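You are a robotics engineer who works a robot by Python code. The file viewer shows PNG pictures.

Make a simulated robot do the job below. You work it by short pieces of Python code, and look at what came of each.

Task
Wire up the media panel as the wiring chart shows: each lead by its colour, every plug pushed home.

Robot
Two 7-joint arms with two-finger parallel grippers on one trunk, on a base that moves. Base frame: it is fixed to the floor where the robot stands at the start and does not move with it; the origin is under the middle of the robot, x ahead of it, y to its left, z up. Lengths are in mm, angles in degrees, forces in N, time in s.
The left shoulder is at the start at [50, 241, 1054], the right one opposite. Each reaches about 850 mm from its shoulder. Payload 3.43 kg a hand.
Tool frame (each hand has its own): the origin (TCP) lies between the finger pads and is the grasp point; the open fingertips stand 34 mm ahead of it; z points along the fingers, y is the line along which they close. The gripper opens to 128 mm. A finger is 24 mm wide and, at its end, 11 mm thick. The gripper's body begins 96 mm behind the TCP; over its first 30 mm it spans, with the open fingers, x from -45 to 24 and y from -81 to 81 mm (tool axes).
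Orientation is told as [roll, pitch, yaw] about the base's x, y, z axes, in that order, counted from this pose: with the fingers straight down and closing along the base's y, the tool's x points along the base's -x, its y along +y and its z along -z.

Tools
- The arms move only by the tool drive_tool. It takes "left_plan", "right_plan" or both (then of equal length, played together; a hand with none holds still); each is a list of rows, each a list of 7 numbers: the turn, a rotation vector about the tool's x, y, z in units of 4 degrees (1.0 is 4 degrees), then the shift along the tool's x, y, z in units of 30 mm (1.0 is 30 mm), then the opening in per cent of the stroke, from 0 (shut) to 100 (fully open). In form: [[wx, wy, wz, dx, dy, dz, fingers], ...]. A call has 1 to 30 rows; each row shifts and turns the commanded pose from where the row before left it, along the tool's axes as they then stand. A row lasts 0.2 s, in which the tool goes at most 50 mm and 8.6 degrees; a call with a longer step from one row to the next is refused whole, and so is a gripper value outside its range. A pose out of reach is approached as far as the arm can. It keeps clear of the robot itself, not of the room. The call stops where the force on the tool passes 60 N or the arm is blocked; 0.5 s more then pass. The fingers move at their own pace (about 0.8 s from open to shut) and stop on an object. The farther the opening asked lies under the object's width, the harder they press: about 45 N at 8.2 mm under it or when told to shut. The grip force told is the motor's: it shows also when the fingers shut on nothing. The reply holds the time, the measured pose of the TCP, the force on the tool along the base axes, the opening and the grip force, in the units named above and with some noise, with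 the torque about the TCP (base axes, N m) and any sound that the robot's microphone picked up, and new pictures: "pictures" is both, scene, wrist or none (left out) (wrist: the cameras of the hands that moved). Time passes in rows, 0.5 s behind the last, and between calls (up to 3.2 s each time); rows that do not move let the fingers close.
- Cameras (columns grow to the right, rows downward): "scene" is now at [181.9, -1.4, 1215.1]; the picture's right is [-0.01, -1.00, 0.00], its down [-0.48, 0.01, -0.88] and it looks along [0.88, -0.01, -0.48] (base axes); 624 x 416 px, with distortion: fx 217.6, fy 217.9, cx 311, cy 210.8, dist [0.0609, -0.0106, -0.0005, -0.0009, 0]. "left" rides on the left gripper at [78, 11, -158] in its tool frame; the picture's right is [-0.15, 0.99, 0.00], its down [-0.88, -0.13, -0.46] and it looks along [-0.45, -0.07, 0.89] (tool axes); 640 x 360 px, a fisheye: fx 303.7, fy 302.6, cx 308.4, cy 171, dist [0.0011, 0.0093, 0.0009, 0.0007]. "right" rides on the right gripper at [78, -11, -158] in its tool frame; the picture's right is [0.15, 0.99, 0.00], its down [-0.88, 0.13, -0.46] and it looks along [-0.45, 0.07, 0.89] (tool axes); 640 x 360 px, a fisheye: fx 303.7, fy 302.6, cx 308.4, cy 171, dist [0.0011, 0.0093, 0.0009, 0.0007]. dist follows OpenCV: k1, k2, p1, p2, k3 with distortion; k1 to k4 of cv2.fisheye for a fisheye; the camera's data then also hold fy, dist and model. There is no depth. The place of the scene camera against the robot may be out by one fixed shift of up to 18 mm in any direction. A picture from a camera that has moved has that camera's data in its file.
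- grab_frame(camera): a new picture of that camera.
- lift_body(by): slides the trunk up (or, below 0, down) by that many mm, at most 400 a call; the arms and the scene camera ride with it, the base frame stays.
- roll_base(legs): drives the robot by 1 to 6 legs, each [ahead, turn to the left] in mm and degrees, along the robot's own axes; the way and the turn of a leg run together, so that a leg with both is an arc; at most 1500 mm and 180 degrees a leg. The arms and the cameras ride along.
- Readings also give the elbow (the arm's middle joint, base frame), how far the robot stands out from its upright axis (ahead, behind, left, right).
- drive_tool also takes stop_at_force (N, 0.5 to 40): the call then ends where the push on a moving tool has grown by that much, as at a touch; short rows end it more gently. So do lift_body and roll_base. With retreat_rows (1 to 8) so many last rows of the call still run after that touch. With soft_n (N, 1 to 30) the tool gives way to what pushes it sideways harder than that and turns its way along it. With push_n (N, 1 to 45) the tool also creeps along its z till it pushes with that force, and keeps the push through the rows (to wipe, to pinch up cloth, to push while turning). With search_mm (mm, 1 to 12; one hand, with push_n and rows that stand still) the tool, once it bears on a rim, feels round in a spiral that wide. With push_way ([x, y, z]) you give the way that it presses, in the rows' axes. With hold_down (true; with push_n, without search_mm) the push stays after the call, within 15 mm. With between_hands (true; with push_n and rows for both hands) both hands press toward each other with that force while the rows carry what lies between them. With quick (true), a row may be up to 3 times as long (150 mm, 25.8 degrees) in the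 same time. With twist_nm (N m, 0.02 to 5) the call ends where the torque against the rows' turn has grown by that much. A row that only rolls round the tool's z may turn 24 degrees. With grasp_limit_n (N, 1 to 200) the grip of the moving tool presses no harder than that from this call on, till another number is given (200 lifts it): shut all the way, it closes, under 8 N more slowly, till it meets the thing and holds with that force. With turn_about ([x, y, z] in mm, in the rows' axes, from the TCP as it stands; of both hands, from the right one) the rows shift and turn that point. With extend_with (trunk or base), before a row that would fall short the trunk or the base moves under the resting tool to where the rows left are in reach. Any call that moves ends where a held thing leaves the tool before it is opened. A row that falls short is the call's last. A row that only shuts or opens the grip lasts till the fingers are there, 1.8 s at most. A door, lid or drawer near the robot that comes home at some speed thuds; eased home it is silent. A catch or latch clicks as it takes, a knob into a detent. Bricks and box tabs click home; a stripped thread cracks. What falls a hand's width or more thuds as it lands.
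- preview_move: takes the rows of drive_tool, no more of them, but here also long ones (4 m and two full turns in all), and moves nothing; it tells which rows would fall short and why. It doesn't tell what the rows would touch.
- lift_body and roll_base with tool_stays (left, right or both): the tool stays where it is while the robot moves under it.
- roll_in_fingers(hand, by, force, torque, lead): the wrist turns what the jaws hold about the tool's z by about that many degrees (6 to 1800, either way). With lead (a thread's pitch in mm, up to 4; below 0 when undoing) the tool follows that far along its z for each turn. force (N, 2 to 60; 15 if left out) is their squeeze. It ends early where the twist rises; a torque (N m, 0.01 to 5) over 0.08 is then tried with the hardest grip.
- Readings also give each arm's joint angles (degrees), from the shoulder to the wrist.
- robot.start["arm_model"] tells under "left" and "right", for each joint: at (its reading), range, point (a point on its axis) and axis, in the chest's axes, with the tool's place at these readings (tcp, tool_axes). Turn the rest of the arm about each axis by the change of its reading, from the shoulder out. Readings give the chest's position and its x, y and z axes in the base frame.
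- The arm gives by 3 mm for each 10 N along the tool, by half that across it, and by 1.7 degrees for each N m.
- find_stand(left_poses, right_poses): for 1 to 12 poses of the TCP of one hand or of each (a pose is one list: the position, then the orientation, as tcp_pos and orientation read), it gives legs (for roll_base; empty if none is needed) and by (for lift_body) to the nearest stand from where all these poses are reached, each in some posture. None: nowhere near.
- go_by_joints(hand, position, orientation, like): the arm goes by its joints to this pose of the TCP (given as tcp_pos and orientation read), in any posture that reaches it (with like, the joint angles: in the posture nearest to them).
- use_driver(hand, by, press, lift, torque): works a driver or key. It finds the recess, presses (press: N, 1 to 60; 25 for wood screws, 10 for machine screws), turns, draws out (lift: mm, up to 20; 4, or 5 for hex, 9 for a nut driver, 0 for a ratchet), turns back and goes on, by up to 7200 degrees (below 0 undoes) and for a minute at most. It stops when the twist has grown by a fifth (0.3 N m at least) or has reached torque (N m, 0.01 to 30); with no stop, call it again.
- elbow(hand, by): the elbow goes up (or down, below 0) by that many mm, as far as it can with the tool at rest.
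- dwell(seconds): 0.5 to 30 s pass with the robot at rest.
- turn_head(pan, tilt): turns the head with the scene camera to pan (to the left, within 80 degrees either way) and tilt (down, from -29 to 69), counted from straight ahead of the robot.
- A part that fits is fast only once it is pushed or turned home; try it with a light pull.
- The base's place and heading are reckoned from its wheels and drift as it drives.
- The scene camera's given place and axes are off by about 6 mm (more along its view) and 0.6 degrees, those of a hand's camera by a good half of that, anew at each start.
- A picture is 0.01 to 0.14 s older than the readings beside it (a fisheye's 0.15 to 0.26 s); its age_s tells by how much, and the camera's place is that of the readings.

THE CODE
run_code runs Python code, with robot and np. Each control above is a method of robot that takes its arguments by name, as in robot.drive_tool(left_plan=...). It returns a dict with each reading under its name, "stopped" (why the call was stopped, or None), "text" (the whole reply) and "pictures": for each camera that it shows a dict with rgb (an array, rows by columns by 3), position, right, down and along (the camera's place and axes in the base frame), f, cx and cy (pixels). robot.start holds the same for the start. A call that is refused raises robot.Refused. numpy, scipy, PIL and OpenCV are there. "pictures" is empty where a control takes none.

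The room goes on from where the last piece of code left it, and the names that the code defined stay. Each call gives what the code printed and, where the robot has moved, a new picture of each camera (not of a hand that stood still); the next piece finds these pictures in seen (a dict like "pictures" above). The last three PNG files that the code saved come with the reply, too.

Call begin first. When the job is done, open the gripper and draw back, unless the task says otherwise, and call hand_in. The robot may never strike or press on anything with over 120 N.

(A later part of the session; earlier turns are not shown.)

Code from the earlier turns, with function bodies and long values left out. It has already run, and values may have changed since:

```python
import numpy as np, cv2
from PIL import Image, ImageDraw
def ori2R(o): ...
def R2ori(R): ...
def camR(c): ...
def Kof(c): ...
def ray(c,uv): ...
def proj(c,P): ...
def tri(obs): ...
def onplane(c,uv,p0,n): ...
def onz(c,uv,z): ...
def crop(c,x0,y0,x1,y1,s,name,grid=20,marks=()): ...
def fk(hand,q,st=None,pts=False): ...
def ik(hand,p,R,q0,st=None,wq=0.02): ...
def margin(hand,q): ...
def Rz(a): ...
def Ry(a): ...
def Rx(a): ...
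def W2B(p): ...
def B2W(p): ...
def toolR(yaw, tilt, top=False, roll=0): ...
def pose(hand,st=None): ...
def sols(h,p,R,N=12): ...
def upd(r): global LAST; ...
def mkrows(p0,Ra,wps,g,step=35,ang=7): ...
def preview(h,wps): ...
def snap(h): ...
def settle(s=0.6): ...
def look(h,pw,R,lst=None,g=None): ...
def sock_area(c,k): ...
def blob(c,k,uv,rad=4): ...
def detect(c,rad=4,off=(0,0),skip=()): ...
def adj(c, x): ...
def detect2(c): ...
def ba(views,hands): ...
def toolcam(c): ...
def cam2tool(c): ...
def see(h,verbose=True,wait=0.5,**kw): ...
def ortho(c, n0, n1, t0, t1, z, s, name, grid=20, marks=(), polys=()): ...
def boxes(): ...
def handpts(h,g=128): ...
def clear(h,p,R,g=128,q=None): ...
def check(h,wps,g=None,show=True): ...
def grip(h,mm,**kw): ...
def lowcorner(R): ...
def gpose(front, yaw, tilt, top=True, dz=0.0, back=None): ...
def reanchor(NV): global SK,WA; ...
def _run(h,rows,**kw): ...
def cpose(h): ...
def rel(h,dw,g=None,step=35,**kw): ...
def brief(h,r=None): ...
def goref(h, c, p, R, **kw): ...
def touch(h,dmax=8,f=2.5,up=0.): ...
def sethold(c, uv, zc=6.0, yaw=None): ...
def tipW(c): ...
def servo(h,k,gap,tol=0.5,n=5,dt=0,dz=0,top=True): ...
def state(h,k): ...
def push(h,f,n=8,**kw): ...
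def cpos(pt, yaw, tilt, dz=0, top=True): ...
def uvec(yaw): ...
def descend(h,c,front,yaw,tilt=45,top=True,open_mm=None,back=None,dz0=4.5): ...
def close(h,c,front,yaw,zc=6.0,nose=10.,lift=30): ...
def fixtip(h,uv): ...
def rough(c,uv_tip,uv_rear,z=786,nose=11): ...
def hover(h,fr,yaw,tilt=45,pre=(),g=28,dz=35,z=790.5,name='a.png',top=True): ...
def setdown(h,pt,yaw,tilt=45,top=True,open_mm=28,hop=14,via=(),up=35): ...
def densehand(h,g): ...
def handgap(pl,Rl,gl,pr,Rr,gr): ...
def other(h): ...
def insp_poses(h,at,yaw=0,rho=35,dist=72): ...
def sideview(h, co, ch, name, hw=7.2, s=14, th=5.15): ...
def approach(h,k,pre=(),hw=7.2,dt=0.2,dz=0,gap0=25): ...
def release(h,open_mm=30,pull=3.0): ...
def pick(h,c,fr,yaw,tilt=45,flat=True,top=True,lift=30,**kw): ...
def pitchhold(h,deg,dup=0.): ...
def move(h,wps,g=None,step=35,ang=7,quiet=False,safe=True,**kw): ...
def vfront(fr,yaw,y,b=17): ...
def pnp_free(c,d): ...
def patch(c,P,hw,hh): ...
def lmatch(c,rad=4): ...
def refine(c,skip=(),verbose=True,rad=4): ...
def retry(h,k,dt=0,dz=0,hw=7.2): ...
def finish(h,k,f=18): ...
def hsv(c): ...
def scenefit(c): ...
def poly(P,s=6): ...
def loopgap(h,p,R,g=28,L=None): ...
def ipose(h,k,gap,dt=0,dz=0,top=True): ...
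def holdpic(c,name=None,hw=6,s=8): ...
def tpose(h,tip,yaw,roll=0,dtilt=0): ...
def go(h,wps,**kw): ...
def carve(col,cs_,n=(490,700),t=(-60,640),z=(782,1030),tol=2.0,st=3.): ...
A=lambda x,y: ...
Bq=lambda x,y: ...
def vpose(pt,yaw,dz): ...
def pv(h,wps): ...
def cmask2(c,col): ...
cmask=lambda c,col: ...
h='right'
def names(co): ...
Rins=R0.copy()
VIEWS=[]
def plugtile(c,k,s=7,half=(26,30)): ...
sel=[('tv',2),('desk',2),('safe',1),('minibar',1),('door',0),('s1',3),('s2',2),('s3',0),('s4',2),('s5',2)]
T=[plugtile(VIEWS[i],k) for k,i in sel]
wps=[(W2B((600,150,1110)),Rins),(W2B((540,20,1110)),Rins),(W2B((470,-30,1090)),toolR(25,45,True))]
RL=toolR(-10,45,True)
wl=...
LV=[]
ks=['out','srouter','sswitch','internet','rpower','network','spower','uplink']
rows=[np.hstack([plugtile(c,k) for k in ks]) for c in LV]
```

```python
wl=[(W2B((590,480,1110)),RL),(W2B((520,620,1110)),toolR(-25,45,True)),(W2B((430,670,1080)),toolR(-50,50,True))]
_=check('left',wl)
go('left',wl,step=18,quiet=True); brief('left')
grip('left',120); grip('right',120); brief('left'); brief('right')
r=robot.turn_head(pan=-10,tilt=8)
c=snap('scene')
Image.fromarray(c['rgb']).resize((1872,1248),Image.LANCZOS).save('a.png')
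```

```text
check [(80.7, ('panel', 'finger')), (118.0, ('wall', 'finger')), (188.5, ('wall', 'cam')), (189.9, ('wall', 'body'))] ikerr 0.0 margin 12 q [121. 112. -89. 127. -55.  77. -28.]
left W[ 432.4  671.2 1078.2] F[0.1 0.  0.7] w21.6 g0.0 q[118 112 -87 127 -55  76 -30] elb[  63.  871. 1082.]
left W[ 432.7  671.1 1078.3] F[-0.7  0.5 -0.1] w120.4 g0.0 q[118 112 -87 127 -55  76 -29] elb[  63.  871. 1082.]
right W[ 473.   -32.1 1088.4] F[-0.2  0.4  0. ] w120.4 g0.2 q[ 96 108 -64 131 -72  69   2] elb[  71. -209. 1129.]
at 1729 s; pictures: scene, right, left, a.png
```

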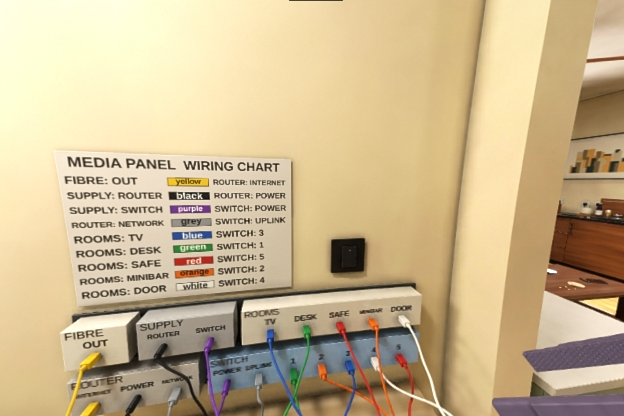

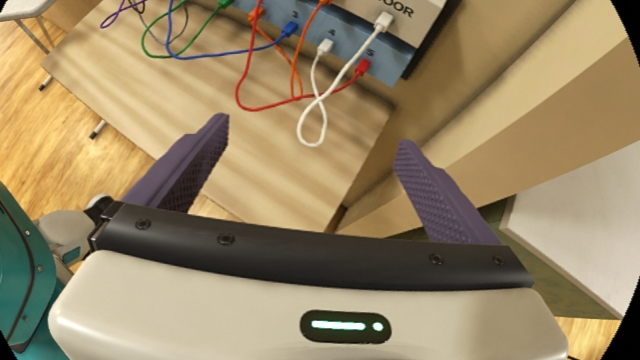

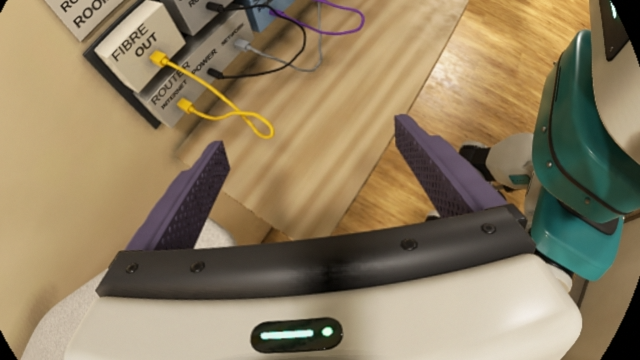

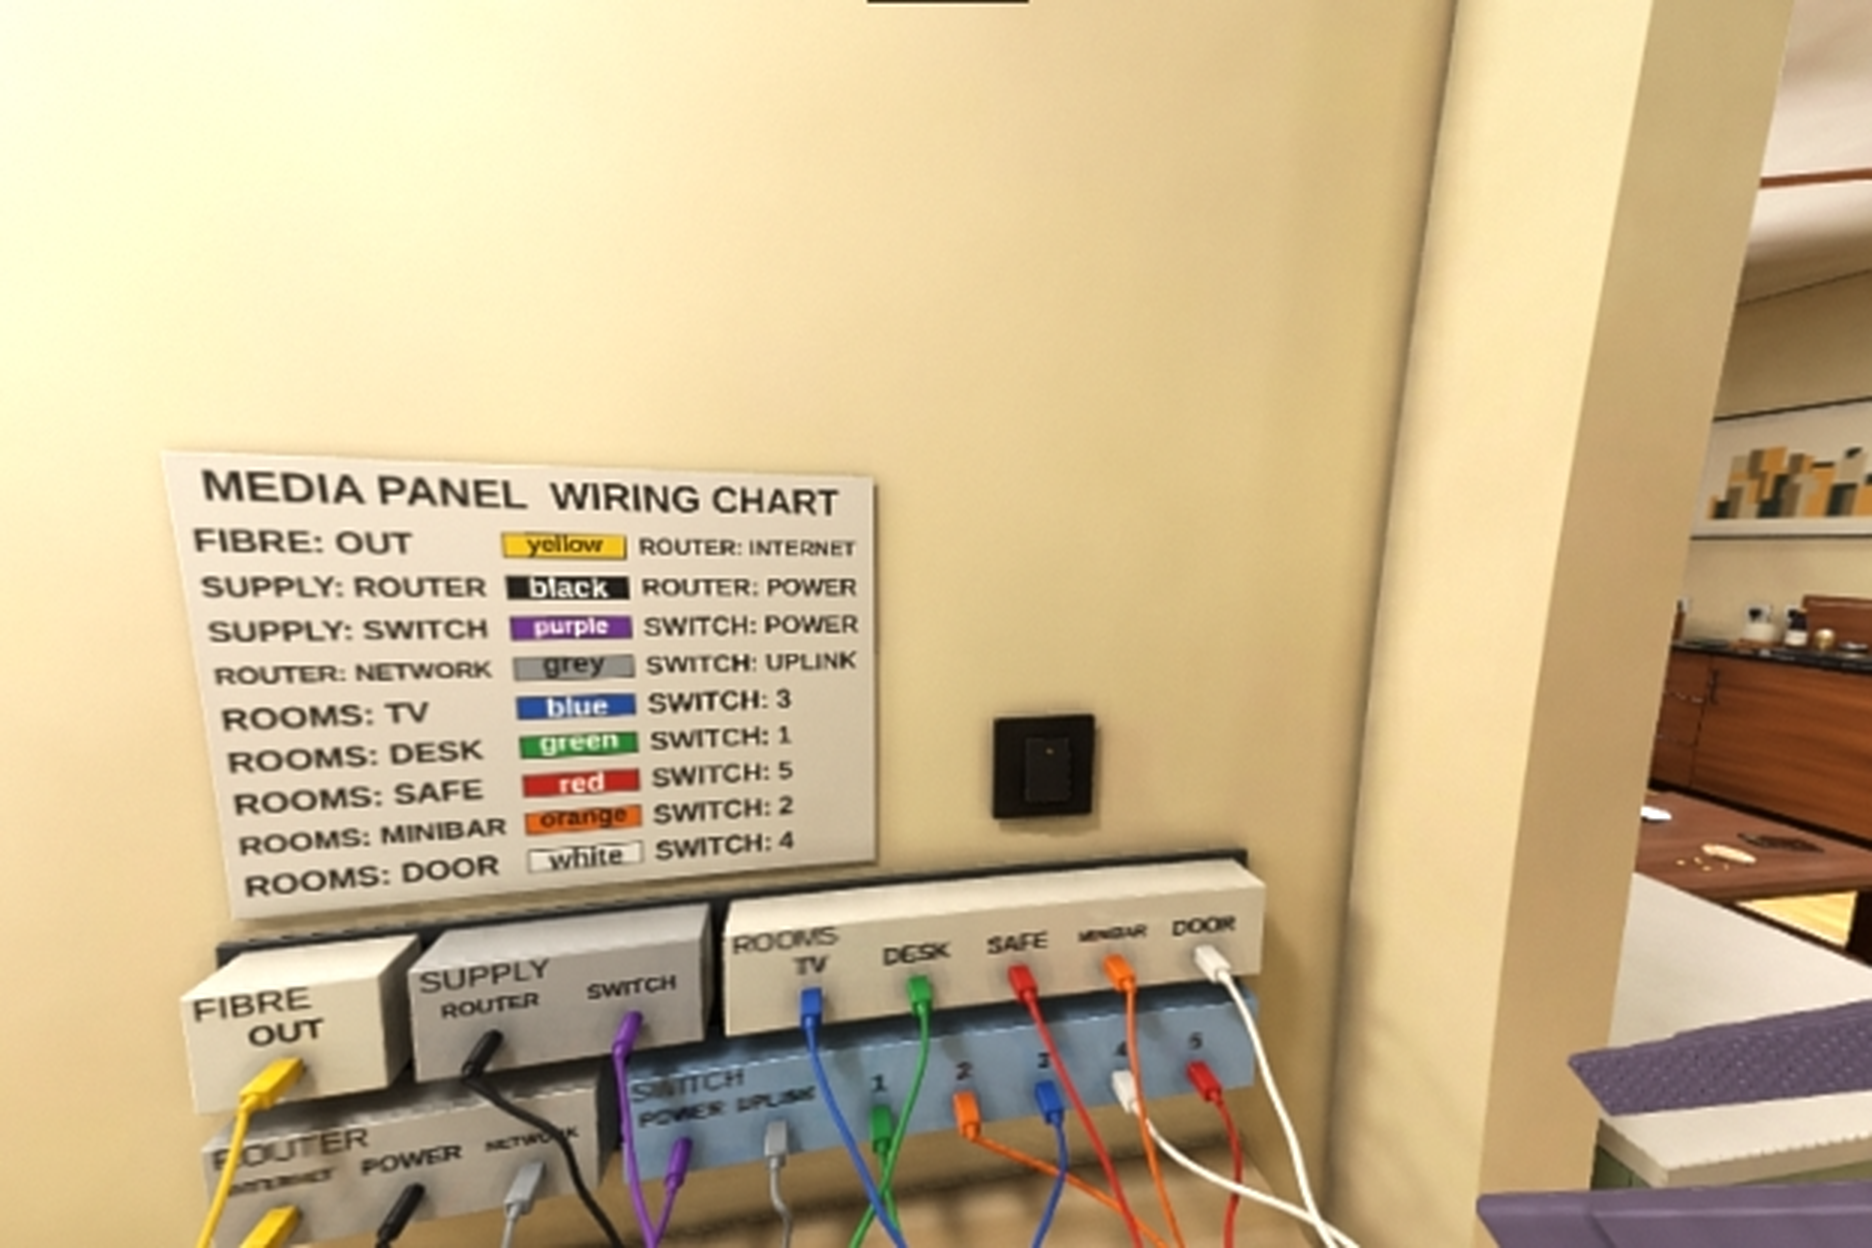

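```python
r=robot.turn_head(pan=-12,tilt=32)
r=robot.dwell(seconds=5); print([l for l in r['text'].split('\n') if 'heard' in l]); brief('left'); brief('right')
c=snap('scene'); crop(c,70,120,460,330,4,'a.png',grid=0)
```

```text
[]
left W[ 432.7  671.1 1078.3] F[-0.7  0.5 -0.1] w120.4 g0.0 q[118 112 -87 127 -55  76 -29] elb[  63.  871. 1082.]
right W[ 473.   -32.1 1088.4] F[-0.2  0.4  0. ] w120.4 g0.2 q[ 96 108 -64 131 -72  69   2] elb[  71. -209. 1129.]
at 1736 s; pictures: scene, a.png
```

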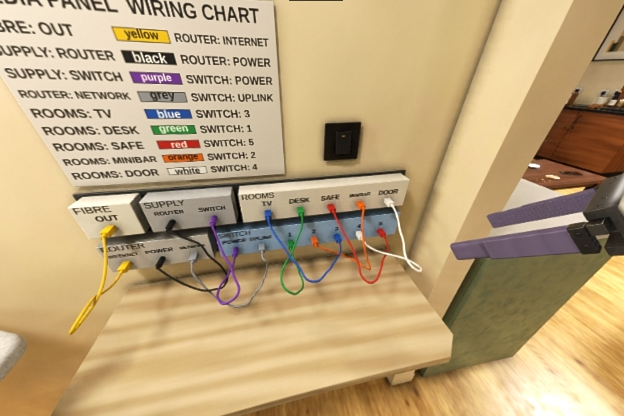

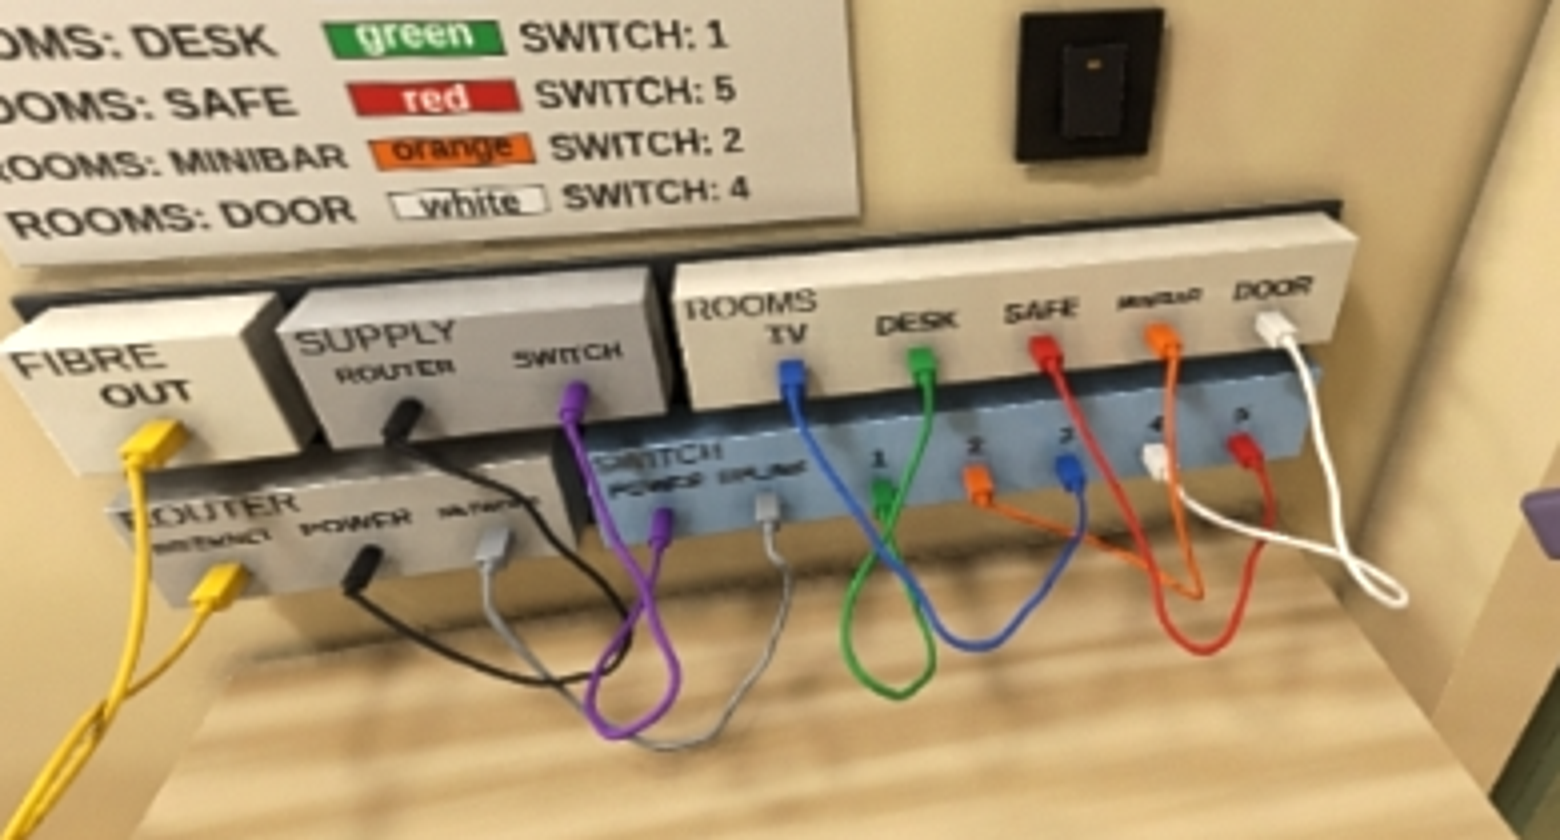

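Request:
hand_in()

```text
Handed in.
```

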